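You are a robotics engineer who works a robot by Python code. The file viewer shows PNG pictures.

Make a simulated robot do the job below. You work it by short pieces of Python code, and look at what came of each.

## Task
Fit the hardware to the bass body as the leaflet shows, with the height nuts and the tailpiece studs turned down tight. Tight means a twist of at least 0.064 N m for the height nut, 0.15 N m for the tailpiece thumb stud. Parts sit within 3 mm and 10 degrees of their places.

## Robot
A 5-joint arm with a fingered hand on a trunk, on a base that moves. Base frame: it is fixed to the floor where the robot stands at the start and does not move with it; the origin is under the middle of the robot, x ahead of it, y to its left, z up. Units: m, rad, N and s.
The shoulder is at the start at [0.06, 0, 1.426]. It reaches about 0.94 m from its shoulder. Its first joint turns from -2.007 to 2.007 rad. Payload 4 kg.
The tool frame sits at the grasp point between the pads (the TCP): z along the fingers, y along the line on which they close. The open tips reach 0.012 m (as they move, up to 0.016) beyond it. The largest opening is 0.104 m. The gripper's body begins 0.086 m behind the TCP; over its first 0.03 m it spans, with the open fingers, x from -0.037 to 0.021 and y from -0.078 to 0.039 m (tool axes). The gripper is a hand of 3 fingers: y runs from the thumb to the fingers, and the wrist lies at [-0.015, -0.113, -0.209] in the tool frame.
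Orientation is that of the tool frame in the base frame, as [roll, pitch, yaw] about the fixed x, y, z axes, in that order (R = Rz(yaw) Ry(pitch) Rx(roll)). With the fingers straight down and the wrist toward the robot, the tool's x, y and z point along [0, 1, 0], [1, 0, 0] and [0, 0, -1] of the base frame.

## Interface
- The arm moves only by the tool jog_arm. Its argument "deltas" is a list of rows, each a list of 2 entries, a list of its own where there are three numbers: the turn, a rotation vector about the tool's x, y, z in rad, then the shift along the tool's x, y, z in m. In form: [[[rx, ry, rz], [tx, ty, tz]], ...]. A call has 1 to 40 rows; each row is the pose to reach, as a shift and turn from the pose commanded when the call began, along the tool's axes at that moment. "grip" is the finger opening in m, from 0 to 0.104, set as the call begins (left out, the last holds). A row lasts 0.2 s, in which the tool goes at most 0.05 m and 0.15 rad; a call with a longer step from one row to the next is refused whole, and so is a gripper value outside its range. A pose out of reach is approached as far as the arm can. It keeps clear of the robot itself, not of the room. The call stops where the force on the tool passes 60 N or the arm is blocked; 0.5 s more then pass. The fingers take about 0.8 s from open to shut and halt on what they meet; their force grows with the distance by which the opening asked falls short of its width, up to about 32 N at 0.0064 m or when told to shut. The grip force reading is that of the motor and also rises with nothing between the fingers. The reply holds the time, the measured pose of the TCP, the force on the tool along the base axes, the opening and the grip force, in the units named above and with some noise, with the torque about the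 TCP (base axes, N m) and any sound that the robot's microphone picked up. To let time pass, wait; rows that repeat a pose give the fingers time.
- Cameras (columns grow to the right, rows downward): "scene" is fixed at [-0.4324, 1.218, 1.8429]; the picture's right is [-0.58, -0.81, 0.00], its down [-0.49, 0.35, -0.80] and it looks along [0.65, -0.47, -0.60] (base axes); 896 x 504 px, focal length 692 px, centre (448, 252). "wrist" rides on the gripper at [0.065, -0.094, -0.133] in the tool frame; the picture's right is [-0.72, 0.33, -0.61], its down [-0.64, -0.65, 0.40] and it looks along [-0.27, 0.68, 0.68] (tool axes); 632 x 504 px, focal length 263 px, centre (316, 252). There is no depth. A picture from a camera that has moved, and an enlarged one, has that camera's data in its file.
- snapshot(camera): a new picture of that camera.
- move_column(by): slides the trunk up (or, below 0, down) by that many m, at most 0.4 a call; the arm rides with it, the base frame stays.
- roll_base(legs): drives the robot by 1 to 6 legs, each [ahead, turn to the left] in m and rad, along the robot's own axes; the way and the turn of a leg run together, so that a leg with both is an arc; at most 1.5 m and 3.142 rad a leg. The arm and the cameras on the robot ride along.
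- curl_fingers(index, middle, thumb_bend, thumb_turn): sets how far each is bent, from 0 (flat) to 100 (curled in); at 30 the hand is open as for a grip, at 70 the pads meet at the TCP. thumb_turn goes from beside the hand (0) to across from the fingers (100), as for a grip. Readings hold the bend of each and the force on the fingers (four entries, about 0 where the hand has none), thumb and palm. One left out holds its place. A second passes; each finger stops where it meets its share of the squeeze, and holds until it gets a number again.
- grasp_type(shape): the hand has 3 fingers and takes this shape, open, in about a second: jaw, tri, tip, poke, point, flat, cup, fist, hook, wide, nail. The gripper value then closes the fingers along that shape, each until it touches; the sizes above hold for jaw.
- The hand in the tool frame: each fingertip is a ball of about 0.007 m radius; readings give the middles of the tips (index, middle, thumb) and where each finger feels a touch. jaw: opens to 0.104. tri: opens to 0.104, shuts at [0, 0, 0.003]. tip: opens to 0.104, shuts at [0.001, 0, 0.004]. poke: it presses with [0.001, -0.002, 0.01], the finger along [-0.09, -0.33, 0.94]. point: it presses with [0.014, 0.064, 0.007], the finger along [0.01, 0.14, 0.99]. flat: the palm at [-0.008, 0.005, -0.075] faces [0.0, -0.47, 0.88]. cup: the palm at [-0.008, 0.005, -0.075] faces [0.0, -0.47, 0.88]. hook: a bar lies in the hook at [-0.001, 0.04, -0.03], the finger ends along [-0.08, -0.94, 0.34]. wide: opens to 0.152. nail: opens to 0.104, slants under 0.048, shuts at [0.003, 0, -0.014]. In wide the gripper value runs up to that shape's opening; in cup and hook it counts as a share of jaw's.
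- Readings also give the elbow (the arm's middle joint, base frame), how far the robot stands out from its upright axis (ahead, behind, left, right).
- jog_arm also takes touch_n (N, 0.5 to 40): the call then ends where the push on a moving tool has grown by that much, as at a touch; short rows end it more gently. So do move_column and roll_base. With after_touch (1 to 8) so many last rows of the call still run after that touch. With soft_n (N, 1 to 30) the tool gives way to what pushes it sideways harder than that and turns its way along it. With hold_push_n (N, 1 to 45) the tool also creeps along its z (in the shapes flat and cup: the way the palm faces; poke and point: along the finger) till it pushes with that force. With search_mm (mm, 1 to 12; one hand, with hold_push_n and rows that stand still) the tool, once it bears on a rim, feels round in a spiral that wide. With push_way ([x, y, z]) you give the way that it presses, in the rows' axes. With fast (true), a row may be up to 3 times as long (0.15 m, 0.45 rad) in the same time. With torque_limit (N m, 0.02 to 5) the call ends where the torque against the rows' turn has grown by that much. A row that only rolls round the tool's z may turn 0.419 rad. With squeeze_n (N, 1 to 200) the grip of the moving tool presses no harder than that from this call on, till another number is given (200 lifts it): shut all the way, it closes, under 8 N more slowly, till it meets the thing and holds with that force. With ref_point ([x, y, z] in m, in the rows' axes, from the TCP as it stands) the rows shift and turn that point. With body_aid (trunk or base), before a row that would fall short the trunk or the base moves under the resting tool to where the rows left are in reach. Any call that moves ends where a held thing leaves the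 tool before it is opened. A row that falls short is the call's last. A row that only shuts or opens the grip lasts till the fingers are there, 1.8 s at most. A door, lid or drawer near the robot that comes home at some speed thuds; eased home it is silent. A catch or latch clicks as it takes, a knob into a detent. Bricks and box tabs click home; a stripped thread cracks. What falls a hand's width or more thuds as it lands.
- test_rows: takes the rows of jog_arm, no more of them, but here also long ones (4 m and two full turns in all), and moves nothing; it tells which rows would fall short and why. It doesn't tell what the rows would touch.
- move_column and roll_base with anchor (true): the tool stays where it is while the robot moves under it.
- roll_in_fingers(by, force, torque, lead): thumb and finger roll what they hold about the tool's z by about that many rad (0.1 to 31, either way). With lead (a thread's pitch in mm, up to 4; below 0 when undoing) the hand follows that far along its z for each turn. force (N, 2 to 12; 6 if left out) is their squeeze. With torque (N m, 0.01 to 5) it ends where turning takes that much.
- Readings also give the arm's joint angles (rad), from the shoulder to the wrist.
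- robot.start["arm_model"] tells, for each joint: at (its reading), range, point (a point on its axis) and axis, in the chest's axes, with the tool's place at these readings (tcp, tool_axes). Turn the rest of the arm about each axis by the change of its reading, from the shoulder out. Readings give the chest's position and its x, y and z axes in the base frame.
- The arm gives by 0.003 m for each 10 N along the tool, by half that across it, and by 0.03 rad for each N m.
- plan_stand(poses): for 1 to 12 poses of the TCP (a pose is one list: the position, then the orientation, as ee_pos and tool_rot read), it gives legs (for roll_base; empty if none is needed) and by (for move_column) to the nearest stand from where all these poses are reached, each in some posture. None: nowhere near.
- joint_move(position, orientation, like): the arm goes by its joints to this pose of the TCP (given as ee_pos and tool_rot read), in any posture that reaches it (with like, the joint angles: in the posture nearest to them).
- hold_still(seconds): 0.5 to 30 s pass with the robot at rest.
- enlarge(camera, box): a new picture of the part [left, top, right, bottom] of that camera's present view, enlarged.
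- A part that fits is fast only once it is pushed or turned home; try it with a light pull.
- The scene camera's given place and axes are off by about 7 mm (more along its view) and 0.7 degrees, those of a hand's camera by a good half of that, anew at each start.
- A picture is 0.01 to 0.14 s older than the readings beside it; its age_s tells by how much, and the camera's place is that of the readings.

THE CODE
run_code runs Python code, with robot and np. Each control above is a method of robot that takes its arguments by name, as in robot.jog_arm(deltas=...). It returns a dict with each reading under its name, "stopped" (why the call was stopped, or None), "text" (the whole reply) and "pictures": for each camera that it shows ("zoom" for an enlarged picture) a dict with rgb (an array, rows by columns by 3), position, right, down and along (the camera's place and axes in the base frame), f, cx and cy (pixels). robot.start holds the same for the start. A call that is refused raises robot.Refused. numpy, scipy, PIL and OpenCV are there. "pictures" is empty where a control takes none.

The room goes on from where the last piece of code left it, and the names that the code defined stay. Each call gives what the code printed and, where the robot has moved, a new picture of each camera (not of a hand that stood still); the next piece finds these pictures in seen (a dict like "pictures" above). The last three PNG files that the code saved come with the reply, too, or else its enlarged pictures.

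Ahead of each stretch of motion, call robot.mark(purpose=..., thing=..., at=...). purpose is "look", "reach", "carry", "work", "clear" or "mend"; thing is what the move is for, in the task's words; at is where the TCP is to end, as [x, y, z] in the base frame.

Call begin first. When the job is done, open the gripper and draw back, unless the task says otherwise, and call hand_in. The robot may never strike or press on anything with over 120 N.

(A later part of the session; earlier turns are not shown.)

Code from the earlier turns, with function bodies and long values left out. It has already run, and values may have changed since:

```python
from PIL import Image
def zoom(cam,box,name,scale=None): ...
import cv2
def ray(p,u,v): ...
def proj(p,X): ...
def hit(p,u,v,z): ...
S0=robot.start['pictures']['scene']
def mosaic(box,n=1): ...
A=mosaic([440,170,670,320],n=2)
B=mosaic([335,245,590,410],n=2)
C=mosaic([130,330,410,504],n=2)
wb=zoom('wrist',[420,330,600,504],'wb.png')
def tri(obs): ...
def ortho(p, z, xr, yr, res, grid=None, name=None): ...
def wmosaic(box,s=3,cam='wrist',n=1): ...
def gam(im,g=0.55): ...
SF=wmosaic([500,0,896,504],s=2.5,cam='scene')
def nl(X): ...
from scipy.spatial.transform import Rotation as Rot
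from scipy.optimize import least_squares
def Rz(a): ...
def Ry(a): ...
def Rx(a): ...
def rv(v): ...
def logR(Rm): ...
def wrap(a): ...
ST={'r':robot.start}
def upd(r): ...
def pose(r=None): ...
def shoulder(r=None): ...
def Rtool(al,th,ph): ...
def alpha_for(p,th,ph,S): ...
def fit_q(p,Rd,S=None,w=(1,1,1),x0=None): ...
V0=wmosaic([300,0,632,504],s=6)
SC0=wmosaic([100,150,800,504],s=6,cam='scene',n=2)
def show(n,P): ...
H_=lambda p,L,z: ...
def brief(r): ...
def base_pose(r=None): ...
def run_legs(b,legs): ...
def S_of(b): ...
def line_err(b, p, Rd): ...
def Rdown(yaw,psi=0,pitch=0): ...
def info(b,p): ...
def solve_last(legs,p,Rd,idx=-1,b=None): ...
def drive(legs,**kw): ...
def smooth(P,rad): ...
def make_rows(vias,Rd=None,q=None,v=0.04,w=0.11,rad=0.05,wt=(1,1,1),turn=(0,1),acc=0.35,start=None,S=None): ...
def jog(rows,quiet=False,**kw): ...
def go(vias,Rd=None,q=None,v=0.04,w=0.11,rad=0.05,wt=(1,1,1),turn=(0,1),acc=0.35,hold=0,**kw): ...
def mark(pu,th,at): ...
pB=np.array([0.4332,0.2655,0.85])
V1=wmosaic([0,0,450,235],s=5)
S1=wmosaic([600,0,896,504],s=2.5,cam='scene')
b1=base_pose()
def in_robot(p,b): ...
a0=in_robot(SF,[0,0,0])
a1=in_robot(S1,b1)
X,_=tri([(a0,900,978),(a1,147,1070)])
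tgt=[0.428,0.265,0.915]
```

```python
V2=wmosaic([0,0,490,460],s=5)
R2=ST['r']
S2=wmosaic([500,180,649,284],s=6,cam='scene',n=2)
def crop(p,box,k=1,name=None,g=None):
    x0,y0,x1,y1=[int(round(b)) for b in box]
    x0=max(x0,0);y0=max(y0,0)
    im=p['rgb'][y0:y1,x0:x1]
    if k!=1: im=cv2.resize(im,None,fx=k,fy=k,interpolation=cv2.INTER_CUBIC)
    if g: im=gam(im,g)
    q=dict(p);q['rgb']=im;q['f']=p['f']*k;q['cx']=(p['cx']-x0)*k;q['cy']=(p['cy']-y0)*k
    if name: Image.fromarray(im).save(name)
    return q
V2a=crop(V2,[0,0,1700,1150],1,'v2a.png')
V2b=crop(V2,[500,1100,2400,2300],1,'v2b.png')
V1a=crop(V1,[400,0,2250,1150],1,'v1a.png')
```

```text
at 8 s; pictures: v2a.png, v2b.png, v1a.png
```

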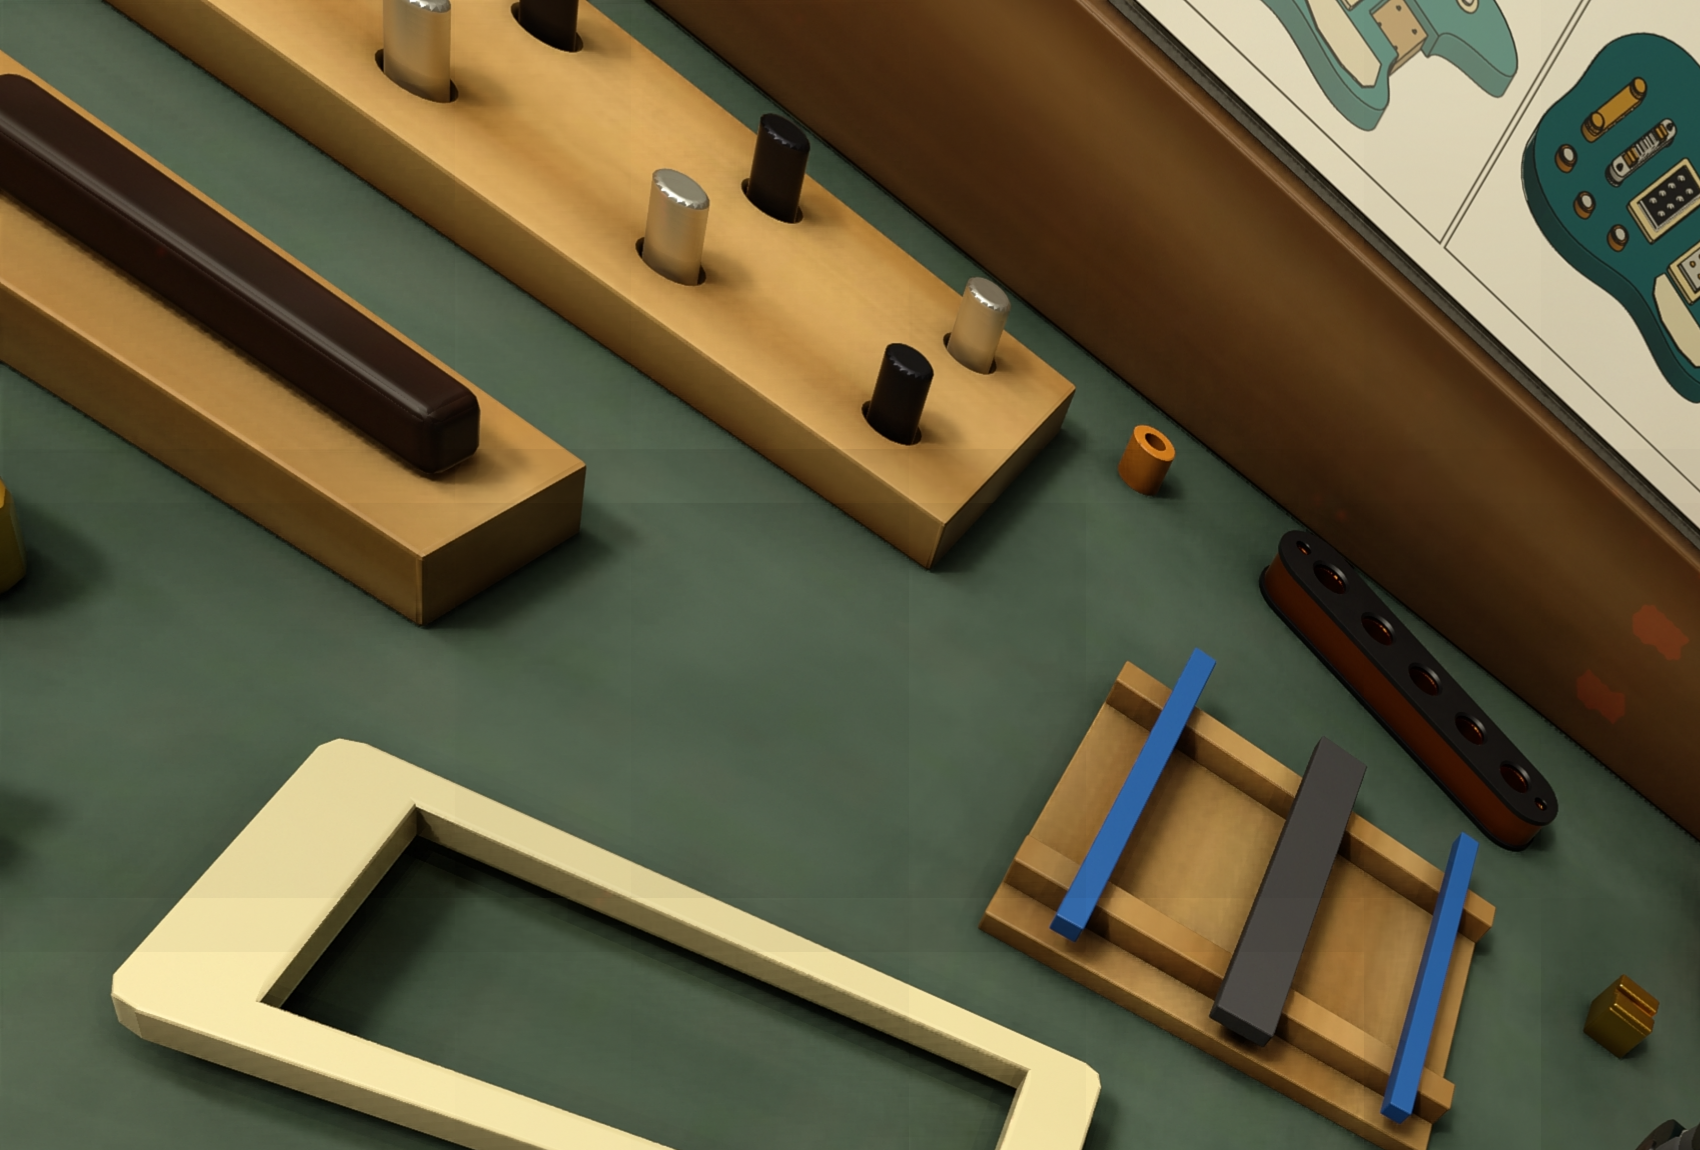

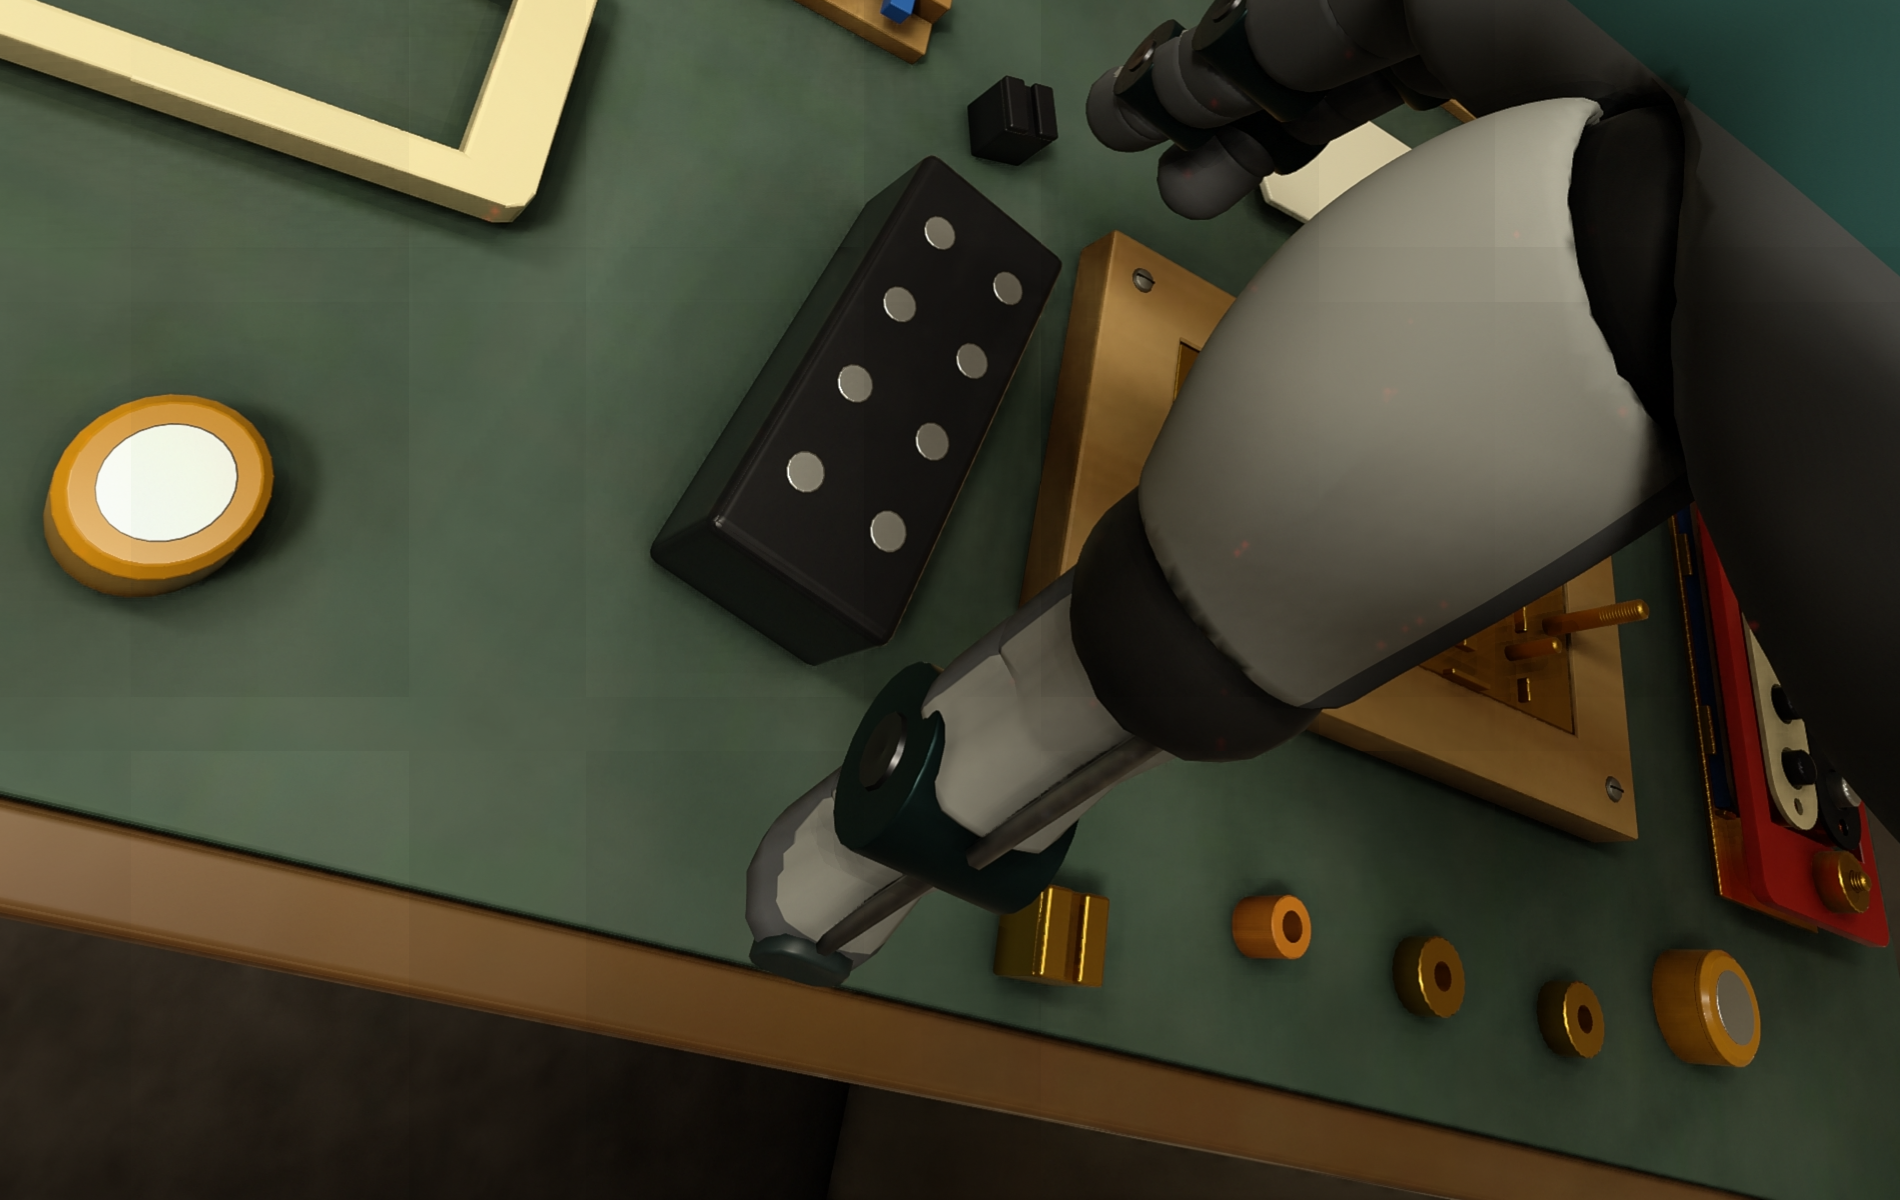

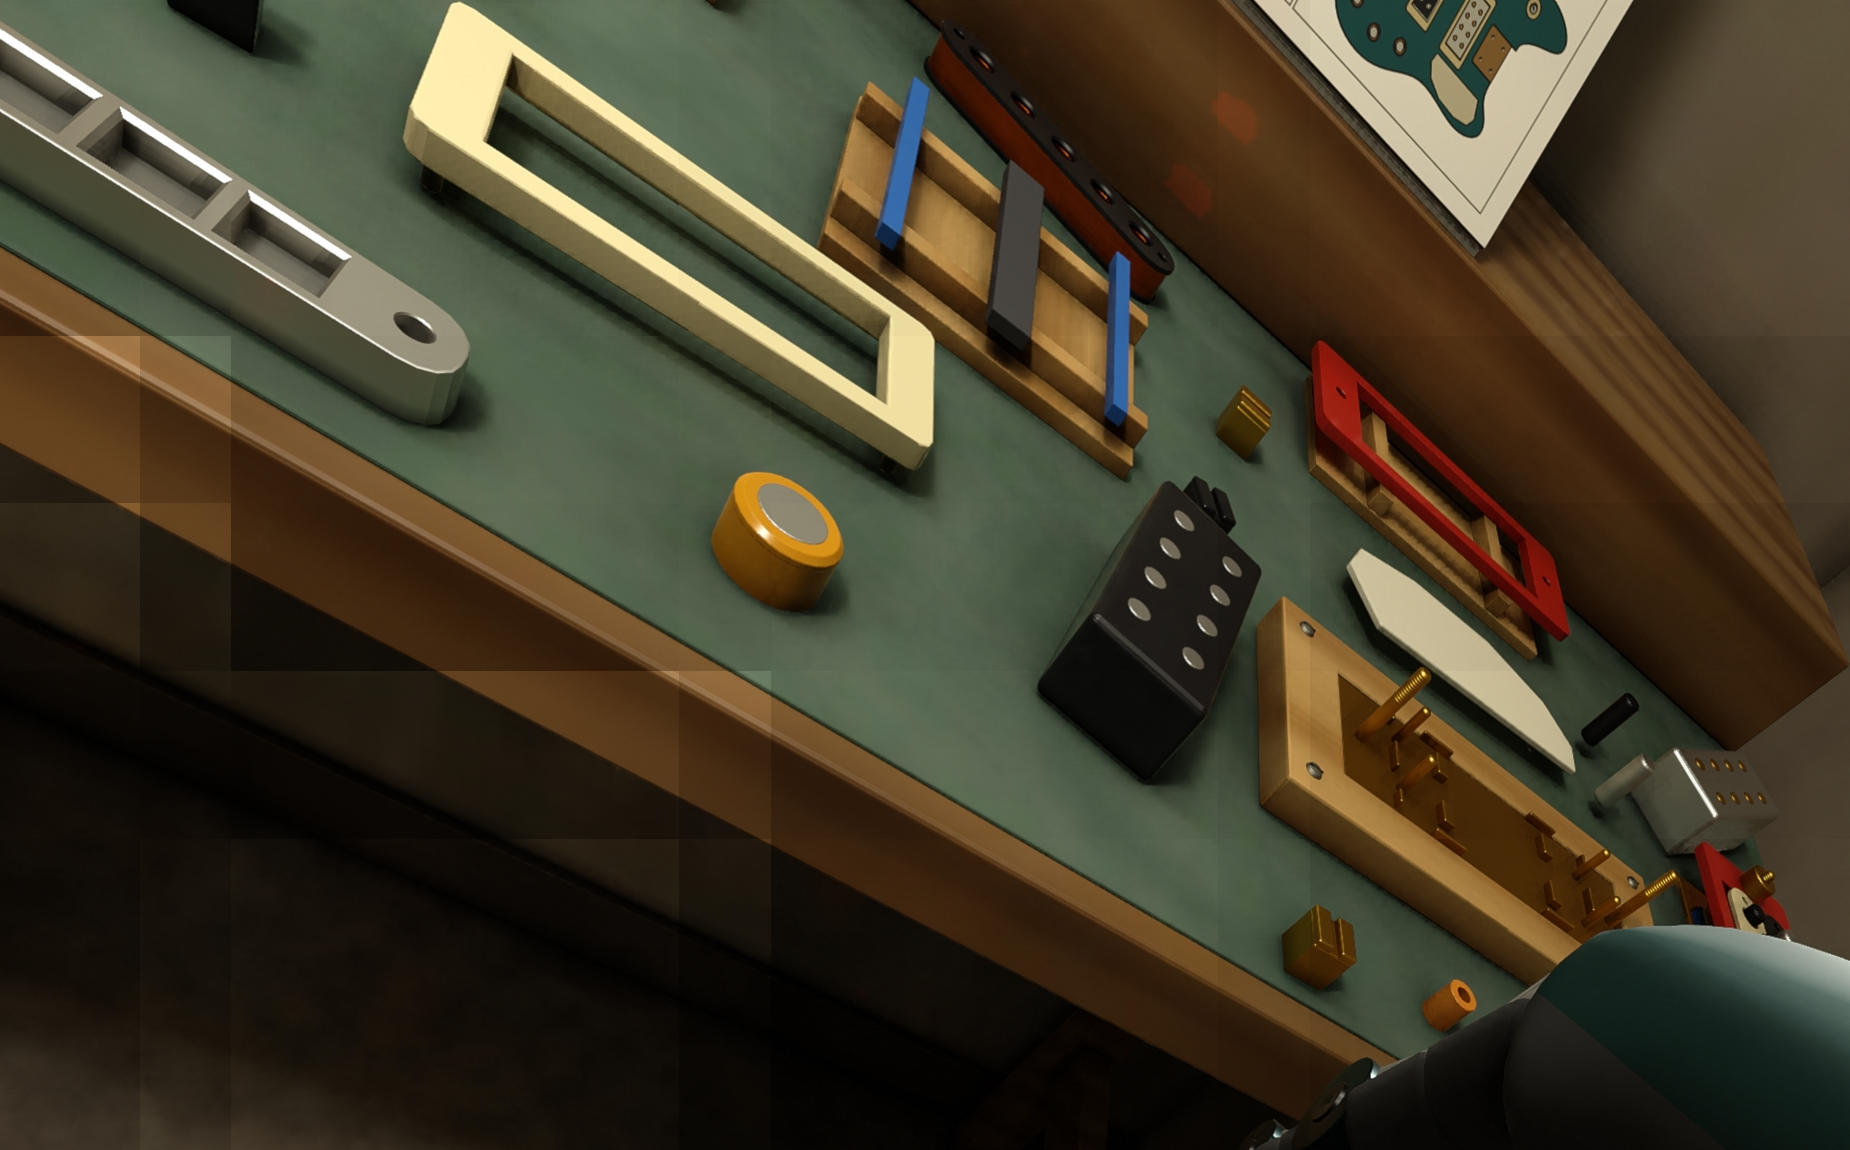

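```python
OBS=[]
def ob(p,view,d):
    for k,(u,v) in d.items(): OBS.append((view,{kk:p[kk] for kk in('position','right','down','along','f','cx','cy')},k,u,v))
def seq(pre,L): return {pre+str(i):x for i,x in enumerate(L)}
ob(A,'S',{**seq('bL',[(685,568),(718,592),(752,617),(785,642)]),**seq('bR',[(719,552),(752,576),(786,601),(820,625)]),'K2':(727,807),'K3':(1217,379),'sp1':(1054,559),'bn1':(1116,513),'bn2':(1177,459),
 'jFL':(715,502),'jNL':(863,572),'jNR':(1081,387),'jFR':(938,326),'sp2':(43,534),'rh1':(407,312),'rh2':(578,195),'leaf':(351,131),
 **seq('cL',[(813,163),(809,141),(806,119),(803,98)]),**seq('cR',[(853,164),(850,142),(846,120),(842,99)])})
ob(B,'S',{'p1':(649,214),'p2':(650,117),'p3':(726,159),'p4':(572,170),'rkN':(890,341),'rkF':(816,292),'pbN':(793,188),
 'r2FR':(1142,231),'r2NR':(1233,272),'r2NL':(1115,401),'r2FL':(1022,360),'brR':(1275,477),'r1NL':(726,879),'r1NR':(821,823),'r1FL':(560,713),'r1FR':(655,661),'tip':(998,763),'nut1':(365,604),'nut2':(462,541)})
ob(C,'S',{'postF':(497,720),'postN':(711,927),'sw':(1070,184),'sh1':(1024,920),'buF':(351,917),'np1':(1227,519),'np2':(1146,455),'np3':(1215,403),
 'pg3':(1447,549),'pg2':(1338,691),'pg1':(1198,722),'hN_NL':(1109,692),'hN_NR':(1215,608),'hB_NL':(860,889),'hB_NR':(976,797),'hB_FL':(634,680),'hB_FR':(749,596),'hN_FL':(881,500),'hN_FR':(987,424),'th1':(686,541),'th2':(808,455)})
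ob(V0,'V0',{'r1NL':(460,779),'r1NR':(470,851),'r1FL':(631,922),'r1FR':(650,996),'tip':(461,965),'nut1':(762,935),'nut2':(795,1020),'postF':(590,261),'postN':(457,117),'sw':(796,663),'sh1':(386,132),'buF':(514,228),
 'np1':(565,571),'np2':(600,574),'np3':(618,617),'pg3':(489,443),'pg2':(431,331),'pg1':(447,315),'hN_NL':(482,340),'hN_NR':(507,399),'hB_NL':(433,220),'hB_NR':(454,273),'hB_FL':(577,363),'hB_FR':(599,413),'hN_FL':(629,481),'hN_FR':(655,536),'th1':(637,451),'th2':(663,510)})
ob(wb,'V0',{'jNL':(255,276)})
ob(V1a,'V1',{**seq('bL',[(1185,520),(1170,548),(1155,577),(1138,609)]),**seq('bR',[(1232,566),(1220,595),(1207,625),(1193,658)]),'K2':(792,513),'sp1':(1464,994),'jFL':(1307,629),'jNL':(1314,770),'jFR':(1632,882),
 'r2FL':(512,52),'r2NL':(487,142),'r2FR':(890,312),'r2NR':(886,403),'brR':(414,327),'rh1':(1341,392),'rh2':(1547,581),'leaf':(1486,248),
 **seq('cL',[(1699,764),(1714,765),(1728,766),(1742,766)]),**seq('cR',[(1720,798),(1735,798),(1749,798),(1762,799)])})
ob(V2a,'V2',{'sp2':(1154,441),'p1':(680,186),'p2':(988,292),'p3':(910,358),'p4':(785,130),'rkN':(421,557),'rkF':(586,465),'pbN':(944,525),'r2FL':(415,804),'r2NL':(257,1001),'r2FR':(1029,1070)})
ob(V2b,'V2',{**seq('bL',[(940,233),(900,304),(855,383),(805,471)]),**seq('bR',[(1007,287),(972,360),(932,441),(888,531)]),'K2':(166,482),'K3':(1735,1008),'sp1':(1293,927),'bn1':(1443,976),'bn2':(1585,1019),'jFL':(1143,280),'jNR':(1614,789),'r2NR':(460,151)})
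CAL={'S':np.zeros(6),'W':np.zeros(6)};VC={};PT={}
def camR(p):
    M=np.array([p['right'],p['down'],p['along']],float).T
    u,_,vt=np.linalg.svd(M);return u@vt
def isscene(p): return np.linalg.norm(np.array(p['position'])-S0['position'])<0.01
def applyc(p,c,vc=None):
    Rm=camR(p);q=dict(p);pos=np.array(p['position'])+Rm@c[:3];Rm=Rm@rv(c[3:6])
    if vc is not None: pos=pos+vc[:3];Rm=rv(vc[3:])@Rm
    q['position']=pos;q['right'],q['down'],q['along']=Rm.T;return q
def cal(p,view=None): return applyc(p,CAL['S'] if isscene(p) else CAL['W'],VC.get(view))
LEVEL=[['pg1','pg2','pg3','hN_NL','hN_NR','hB_NL','hB_NR','hB_FL','hB_FR','hN_FL','hN_FR','th1','th2'],
 ['bL0','bL1','bL2','bL3','bR0','bR1','bR2','bR3','cL0','cL1','cL2','cL3','cR0','cR1','cR2','cR3'],['r1NL','r1NR','r1FL','r1FR','r2NL','r2NR','r2FL','r2FR'],['K2','K3'],['sp1','sp2'],['jFL','jNL','jNR','jFR']]
FIX={}
def BA(verbose=True,sp=0.0004,sr=0.0015):
    names=sorted({o[2] for o in OBS});names=[n for n in names if len({o[0] for o in OBS if o[2]==n})>1 or n in FIX]
    views=sorted({o[0] for o in OBS}-{'S'});O=[o for o in OBS if o[2] in names]
    X0=np.array([PT[n] if n in PT else (FIX[n][0] if n in FIX else tri([(cal(o[1]),o[3],o[4]) for o in O if o[2]==n])[0]) for n in names])
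    ix=np.array([names.index(o[2]) for o in O]);iv=np.array([-1 if o[0]=='S' else views.index(o[0]) for o in O])
    P0=np.array([o[1]['position'] for o in O]);RR=np.array([camR(o[1]) for o in O]);f=np.array([o[1]['f'] for o in O])
    uv=np.array([[(o[3]-o[1]['cx'])/o[1]['f'],(o[4]-o[1]['cy'])/o[1]['f']] for o in O]);nv=len(views)
    sc=iv<0
    def res(x,raw=False):
        cs,cw=x[:6],x[6:12];vc=np.vstack([x[12:12+6*nv].reshape(nv,6),np.zeros((1,6))]);X=x[12+6*nv:].reshape(-1,3)
        c=np.where(sc[:,None],cs,cw)
        pos=P0+np.einsum('nij,nj->ni',RR,c[:,:3])+vc[iv,:3]
        Rm=Rot.from_rotvec(vc[iv,3:]).as_matrix()@RR@Rot.from_rotvec(c[:,3:]).as_matrix()
        Y=np.einsum('nji,nj->ni',Rm,X[ix]-pos);e=(Y[:,:2]/Y[:,2:]-uv)*f[:,None]
        if raw: return e
        out=[e.ravel()/1.0,cs[:3]/0.008,cs[3:]/0.012,cw[:3]/0.004,cw[3:]/0.007,(vc[:-1,:3]/sp).ravel(),(vc[:-1,3:]/sr).ravel()]
        for G in LEVEL:
            g=[names.index(n) for n in G if n in names]
            if len(g)>1: out.append((X[g,2]-X[g,2].mean())/0.0002)
        for n,(P,s) in FIX.items():
            if n in names: out.append((X[names.index(n)]-P)/s)
        return np.concatenate(out)
    x0=np.r_[CAL['S'],CAL['W'],np.concatenate([VC.get(v,np.zeros(6)) for v in views]),X0.ravel()]
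    s=least_squares(res,x0,x_scale=0.001,loss='soft_l1',f_scale=2.0)
    x=s.x;CAL['S']=x[:6];CAL['W']=x[6:12]
    for i,v in enumerate(views): VC[v]=x[12+6*i:18+6*i]
    for n,X in zip(names,x[12+6*nv:].reshape(-1,3)): PT[n]=X
    e=res(x,True);cov=np.linalg.inv(s.jac.T@s.jac);sd=np.sqrt(np.diag(cov))
    if verbose:
        print('rms',np.sqrt((e**2).mean()));print('S',CAL['S']*1000,sd[:6]*1000);print('W',CAL['W']*1000,sd[6:12]*1000)
        for v in views: print(v,VC[v]*1000)
        print([(o[0],o[2],np.round(ee,1).tolist()) for o,ee in zip(O,e) if np.abs(ee).max()>2.5])
    return dict(zip(names,sd[12+6*nv:].reshape(-1,3)))
sd=BA()
for n in PT: print(n,PT[n],sd[n]*1000)
pp,RR_=pose(R2)
for tp in R2['fingertips']: print(proj(V2b,pp+RR_@np.array(tp)),proj(cal(V2b,'V2'),pp+RR_@np.array(tp)))
im=cv2.resize(S2['rgb'],None,fx=2,fy=2,interpolation=cv2.INTER_CUBIC)
for tp in R2['fingertips']:
    u,v=proj(cal(S2),pp+RR_@np.array(tp))*2;cv2.circle(im,(int(u),int(v)),int(0.007*S2['f']/1.58*2),(255,0,0),1)
Image.fromarray(gam(im,0.7)).save('t.png')
```

```text
rms 1.4358079830564132
S [  2.1088  -3.3064   1.5587   5.3156 -12.598   -8.8838] [3.1344 3.815  4.6348 1.5783 2.1078 1.7434]
W [ 0.5337  0.6674  0.5975 -0.8196  1.9476  1.9984] [2.3434 1.6563 2.585  1.7105 1.5363 2.0035]
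V0 [ 0.0005  0.0056  0.2828  0.1897  0.0521 -0.498 ]
V1 [-0.0951  0.0251  0.149  -0.7339  1.4069  0.0674]
V2 [ 0.0911 -0.0218 -0.4891  0.8047 -1.1142  0.3001]
[('S', 'r2NR', [1.1, -3.2]), ('S', 'r1NL', [-0.2, -3.2]), ('V0', 'np1', [-23.3, -0.3]), ('V1', 'r2NL', [-2.9, -1.0]), ('V1', 'r2FR', [0.4, 2.6])]
K2 [0.3859 0.3439 0.8342] [0.989  0.9378 3.7408]
K3 [ 0.474  -0.0141  0.8343] [1.2502 1.3587 3.7529]
bL0 [0.4921 0.2716 0.8475] [1.1213 1.0445 3.7367]
bL1 [0.4731 0.2714 0.8474] [1.0774 1.0143 3.7356]
bL2 [0.4539 0.2713 0.8475] [1.0376 0.9854 3.7346]
bL3 [0.4349 0.2712 0.8474] [1.0016 0.9583 3.7336]
bR0 [0.4923 0.2538 0.8475] [1.1164 1.039  3.7363]
bR1 [0.4733 0.2534 0.8474] [1.072  1.009  3.7354]
bR2 [0.4541 0.2533 0.8475] [1.0315 0.98   3.7344]
bR3 [0.4351 0.253  0.8474] [0.9948 0.9524 3.7334]
bn1 [0.4392 0.0817 0.8261] [1.3345 1.8738 4.0685]
bn2 [0.451  0.0335 0.8265] [1.3919 1.9858 4.0334]
brR [0.356  0.4098 0.8311] [1.1027 0.9932 3.7486]
buF [0.3744 1.174  0.867 ] [2.8246 2.9418 3.8108]
cL0 [0.6843 0.0236 0.8474] [1.7558 1.4693 3.7389]
cL1 [0.6993 0.0118 0.8474] [1.8041 1.5048 3.739 ]
cL2 [ 0.7142 -0.0001  0.8474] [1.8602 1.5473 3.7392]
cL3 [ 0.7289 -0.0118  0.8475] [1.9125 1.5851 3.7393]
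cR0 [0.6734 0.0093 0.8474] [1.7415 1.4652 3.7386]
cR1 [ 0.6881 -0.0027  0.8475] [1.792  1.5018 3.7387]
cR2 [ 0.7033 -0.0146  0.8475] [1.8457 1.5427 3.7388]
cR3 [ 0.7179 -0.0264  0.8474] [1.9019 1.5847 3.7389]
hB_FL [0.4086 1.0812 0.8647] [2.6159 2.6843 3.7713]
hB_FR [0.418  1.0424 0.8648] [2.5304 2.5796 3.7702]
hB_NL [0.3054 1.0559 0.8647] [2.462  2.5541 3.771 ]
hB_NR [0.315  1.017  0.8647] [2.3721 2.4468 3.7689]
hN_FL [0.4302 0.9956 0.8646] [2.4256 2.4582 3.7683]
hN_FR [0.4394 0.9568 0.8647] [2.3392 2.3609 3.7664]
hN_NL [0.3265 0.9704 0.8647] [2.2644 2.3225 3.7665]
hN_NR [0.3363 0.9315 0.8647] [2.175  2.2226 3.7645]
jFL [0.531  0.2188 0.8334] [1.2192 1.092  3.7488]
jFR [0.5717 0.0537 0.8335] [1.4602 1.2487 3.7494]
jNL [0.4624 0.2022 0.8335] [1.123  0.933  3.7469]
jNR [0.5038 0.0366 0.8334] [1.2412 1.2492 3.7525]
leaf [0.7661 0.2259 0.8948] [2.0133 1.5436 3.771 ]
np1 [0.3873 0.9045 0.837 ] [2.1612 2.1961 3.8017]
np2 [0.4141 0.9173 0.8485] [2.2093 2.2404 3.7791]
np3 [0.4207 0.8901 0.8486] [2.1494 2.1753 3.776 ]
nut1 [0.4707 0.7206 0.8489] [1.8064 1.8146 3.7625]
nut2 [0.4778 0.6771 0.8492] [1.7186 1.7271 3.7602]
p1 [0.5892 0.5224 0.8495] [1.6154 1.5189 3.7612]
p2 [0.6386 0.4882 0.8497] [1.7132 1.5452 3.7666]
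p3 [0.6003 0.4788 0.8495] [1.5999 1.4633 3.7646]
p4 [0.6282 0.5318 0.8496] [1.7273 1.5996 3.7632]
pbN [0.5879 0.4554 0.8327] [1.5602 1.405  3.7808]
pg1 [0.3028 0.954  0.8647] [2.2084 2.2658 3.7657]
pg2 [0.2894 0.916  0.8647] [2.1061 2.1566 3.7635]
pg3 [0.3165 0.8646 0.8646] [1.9959 2.0367 3.7609]
postF [0.3959 1.121  0.8893] [2.7181 2.7856 3.7821]
postN [0.2984 1.0972 0.8894] [2.5746 2.6652 3.7788]
r1FL [0.4028 0.6862 0.8339] [1.6288 1.6766 3.7504]
r1FR [0.4042 0.6467 0.834 ] [1.5416 1.5926 3.7499]
r1NL [0.3119 0.6822 0.8338] [1.5528 1.6163 3.749 ]
r1NR [0.3126 0.6438 0.8339] [1.4473 1.5158 3.7473]
r2FL [0.4558 0.447  0.8339] [1.2078 1.1519 3.7491]
r2FR [0.4889 0.3612 0.834 ] [1.1847 1.1035 3.7502]
r2NL [0.4184 0.4325 0.8339] [1.1303 1.0858 3.7478]
r2NR [0.4512 0.3472 0.8339] [1.0885 1.0291 3.7477]
rh1 [0.7059 0.2397 0.8375] [1.8183 1.4063 3.7974]
rh2 [0.7358 0.1172 0.8377] [1.983  1.5154 3.8036]
rkF [0.5299 0.4869 0.8351] [1.4376 1.3622 3.7713]
rkN [0.4916 0.4807 0.8345] [1.3417 1.2928 3.7682]
sh1 [0.2603 1.0258 0.8786] [2.3703 2.4457 3.7772]
sp1 [0.4265 0.1315 0.8316] [1.0009 0.9774 3.7504]
sp2 [0.6712 0.455  0.8317] [1.769  1.5551 3.7588]
sw [0.5007 0.8973 0.8829] [2.2751 2.2577 3.7584]
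th1 [0.4484 1.0499 0.8647] [2.5811 2.6222 3.7701]
th2 [0.4589 1.0069 0.8647] [2.4879 2.5113 3.7685]
tip [0.3009 0.5796 0.8336] [1.2904 1.3728 3.7469]
[1128.81    119.2355] [1124.4994  114.3459]
[1197.1752  189.4695] [1193.3948  184.8648]
[820.3148 891.6527] [814.6593 890.6804]
at 8 s; pictures: t.png
```

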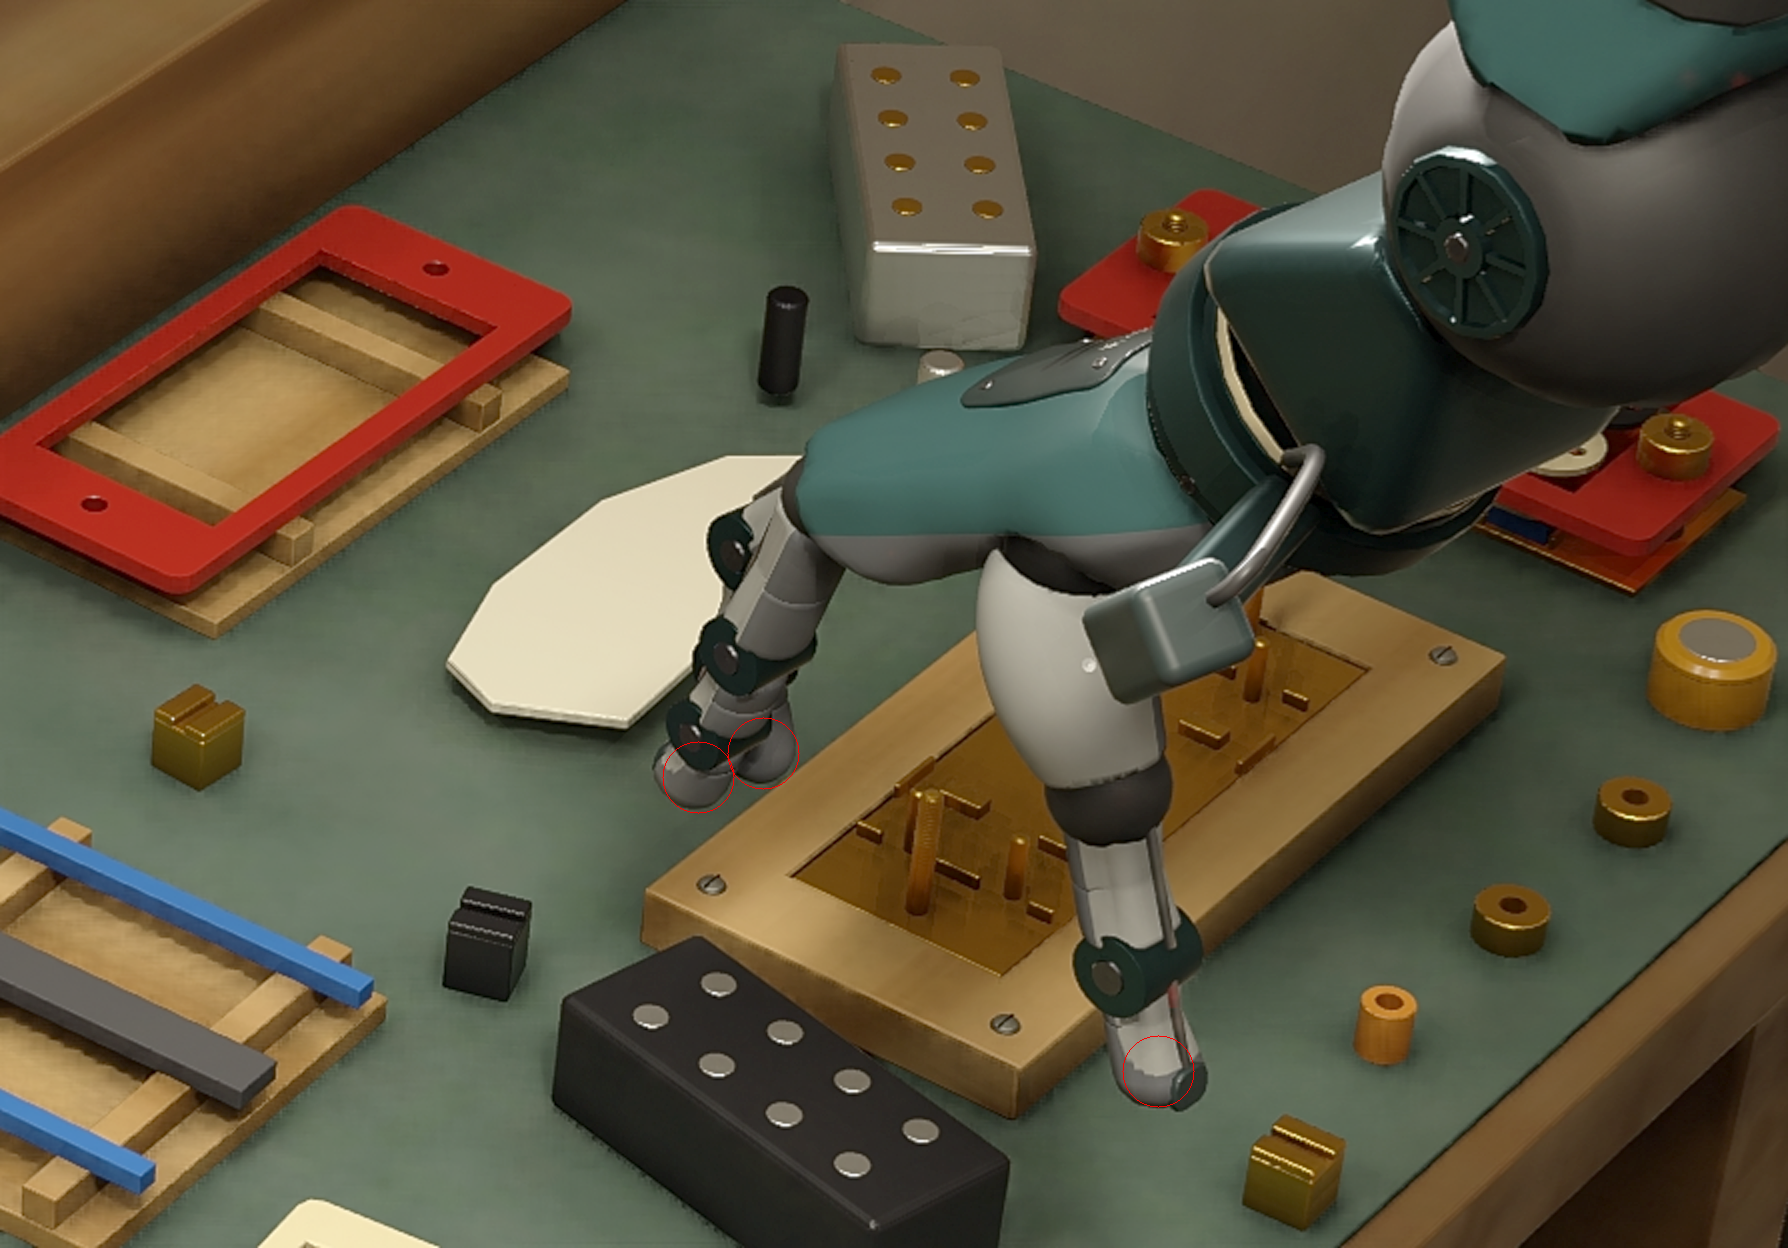

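```python
OBS[:]=[o for o in OBS if o[2]!='np1']
S2x=crop(S2,[0,0,894,624],2)
ob(S2x,'S',{'ti':(696,772),'tm':(762,747),'tt':(1157,1069)})
ob(V2b,'V2',{'ti':(1126,110),'tm':(1201,176)})
for n,tp in zip(('ti','tm','tt'),R2['fingertips']): FIX[n]=(pp+RR_@np.array(tp),0.0008)
ob(B,'S',{'rkNb':(890,373),'pbNb':(793,215)});ob(V2a,'V2',{'rkNb':(420,625),'pbNb':(932,569)})
sd=BA()
for n in ['bL0','bL3','bR0','bR3','hB_FL','hB_NR','rkNb','pbNb','K2','r2FL','ti','tm','tt']: print(n,PT[n],sd[n]*1000, PT[n]-FIX[n][0] if n in FIX else '')
print(tri([(cal(V1a,'V1'),1277,812),(cal(A),868,618)]))
def box_edges(c,yaw,sz,Rm=None):
    Rm=Rz(yaw) if Rm is None else Rm
    V=np.array([[i,j,k] for i in(-.5,.5) for j in(-.5,.5) for k in(-.5,.5)])*sz@Rm.T+c
    return [V[[a,b]] for a in range(8) for b in range(a) if bin(a^b).count('1')==1]
def circle(c,r,Rm=np.eye(3),n=32):
    t=np.linspace(0,2*np.pi,n+1);return np.asarray(c)+np.stack([r*np.cos(t),r*np.sin(t),0*t],1)@Rm.T
def overlay(p,lines,name=None,k=2,pad=40,col=(255,0,0),g=0.7,pts=None):
    uv=np.vstack([proj(p,l) for l in lines]+([proj(p,np.array(pts))] if pts is not None else []))
    q=crop(p,[uv[:,0].min()-pad,uv[:,1].min()-pad,uv[:,0].max()+pad,uv[:,1].max()+pad],k,g=g)
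    im=np.ascontiguousarray(q['rgb']).copy()
    for l in lines: cv2.polylines(im,[np.round((proj(q,l)-0.5)*16).astype(np.int32)],False,col,1,cv2.LINE_AA,4)
    if name: Image.fromarray(im).save(name)
    return im
def hcat(ims,name):
    Hh=max(i.shape[0] for i in ims);out=np.hstack([np.pad(i,((0,Hh-i.shape[0]),(0,4),(0,0))) for i in ims]);Image.fromarray(out).save(name)
dots=np.array([PT[n] for n in PT if n[:2] in('bL','bR')]);cB=dots.mean(0);u=np.linalg.svd(dots-cB)[2][0];yawB=np.arctan(u[1]/u[0]);print(cB,np.degrees(yawB))
E=box_edges(cB-[0,0,0.0145],yawB,np.array([0.089,0.038,0.028]))
hcat([overlay(cal(V2,'V2'),E,k=1.5),overlay(cal(V1,'V1'),E,k=2),overlay(cal(SC0),E,k=2.5)],'t.png')
```

```text
rms 0.5769371598059291
S [  2.1454  -3.1002   2.933    4.928  -12.299   -8.648 ] [2.7031 2.3923 3.5735 1.4426 1.7276 1.5264]
W [-0.0256  1.3894  1.4776 -1.0468  1.9903  2.1911] [0.6206 0.5998 0.8271 1.5511 1.4624 1.7173]
V0 [-0.0406  0.012   0.2443  0.3582  0.0364 -0.5579]
V1 [-0.0453  0.0192  0.1633 -0.716   1.3399  0.1096]
V2 [ 0.0493 -0.067  -0.4768  0.73   -0.8664  0.3025]
[('S', 'r2NR', [1.2, -3.0]), ('S', 'r1NL', [-0.2, -3.4]), ('V1', 'r2NL', [-2.9, -0.9]), ('V1', 'r2FR', [0.4, 2.7])]
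bL0 [0.4918 0.2712 0.8464] [0.6484 0.5598 0.7016] 
bL3 [0.4347 0.2709 0.8463] [0.5714 0.5061 0.6987] 
bR0 [0.492  0.2534 0.8463] [0.6453 0.565  0.702 ] 
bR3 [0.4349 0.2527 0.8463] [0.5641 0.5105 0.6989] 
hB_FL [0.4089 1.0806 0.8636] [1.9414 1.9156 0.9026] 
hB_NR [0.3153 1.0164 0.8635] [1.7569 1.7643 0.8965] 
rkNb [0.4912 0.4802 0.8184] [0.8902 0.7556 0.8304] 
pbNb [0.5882 0.4546 0.8188] [1.0525 0.8169 0.8743] 
K2 [0.3857 0.3435 0.8331] [0.605  0.4966 0.7253] 
r2FL [0.4556 0.4466 0.8328] [0.7681 0.6461 0.7194] 
ti [0.485  0.2731 0.91  ] [0.5469 0.51   0.5915] [ 0.0001  0.     -0.0003]
tm [0.4856 0.2558 0.9092] [0.56   0.5217 0.6143] [0.0002 0.     0.0007]
tt [0.367  0.2674 0.9114] [0.5601 0.6088 0.6295] [-0.0002  0.0001 -0.0003]
(array([0.4541, 0.2036, 0.8173]), [np.float64(0.0016809786258028404), np.float64(0.0016809786258029562)])
[0.4633 0.262  0.8463] 0.4795846527481998
at 8 s; pictures: none, as the robot has not moved
```

View /workdir/runs/start0/t.png

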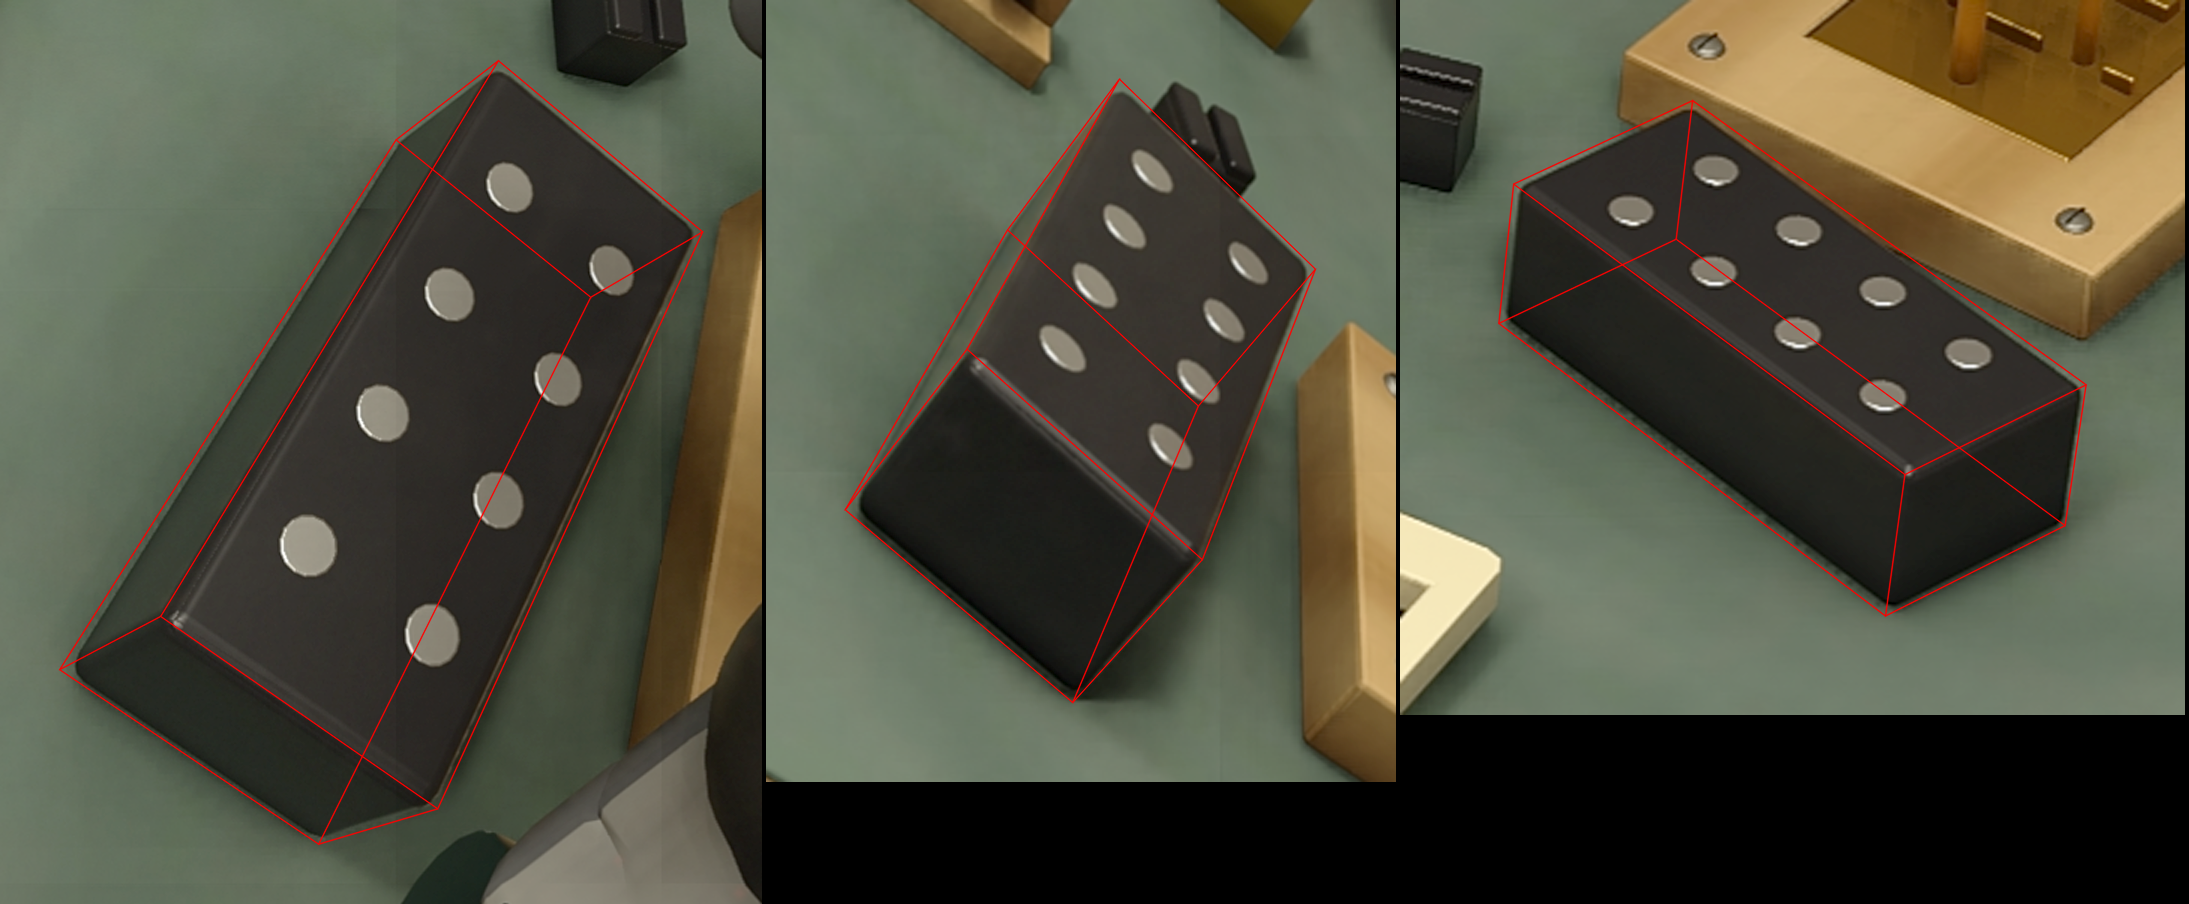

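```python
ZT=0.8185;ZB=0.8636
Cc,Ac,Bc=cal(C),cal(A),cal(B)
def zunder(p,X,u,v):
    s=least_squares(lambda z:proj(p,np.r_[X[:2],z])-[u,v],[X[2]]);return s.x[0],s.fun
X=hit(Cc,765,613,ZB);print(X,zunder(Cc,X,769,641))
X=hit(Cc,1002,434,ZB);print(X,zunder(Cc,X,1006,468))
P=np.array(H_(Cc,[(649,694),(765,613),(962,783),(846,876)],ZB));print(P.mean(0),np.linalg.norm(P-np.roll(P,1,0),axis=1))
print('black saddle',tri([(Ac,606,515),(cal(V2b,'V2'),1029,107)]))
cavB=np.mean([PT[n] for n in PT if n.startswith('hB_')],0);cavN=np.mean([PT[n] for n in PT if n.startswith('hN_')],0)
d=sum(PT['h%s_F%s'%(a,b)]-PT['h%s_N%s'%(a,b)] for a in 'BN' for b in 'LR');yawC=np.arctan2(d[1],d[0]);print(cavB,cavN,np.degrees(yawC),np.degrees(np.arctan2(*(cavB-cavN)[1::-1]))-90)
Image.fromarray(gam(crop(Cc,[600,380,1260,920],2.5)['rgb'],0.7)).save('t1.png')
```

```text
[0.41   1.0402 0.8636] (np.float64(0.8511940662582698), array([ 2.9096, -0.7374]))
[0.4332 0.9541 0.8636] (np.float64(0.8482514040849988), array([ 2.4817, -0.4799]))
[0.3613 1.0484 0.8636] [0.0924 0.0396 0.0909 0.0404]
black saddle (array([0.5449, 0.2649, 0.8364]), [np.float64(0.0003255145377319407), np.float64(0.0003255145377319893)])
[0.362  1.0485 0.8636] [0.3834 0.9629 0.8635] 13.770713113266666 13.998121095212483
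at 8 s; pictures: t1.png
```

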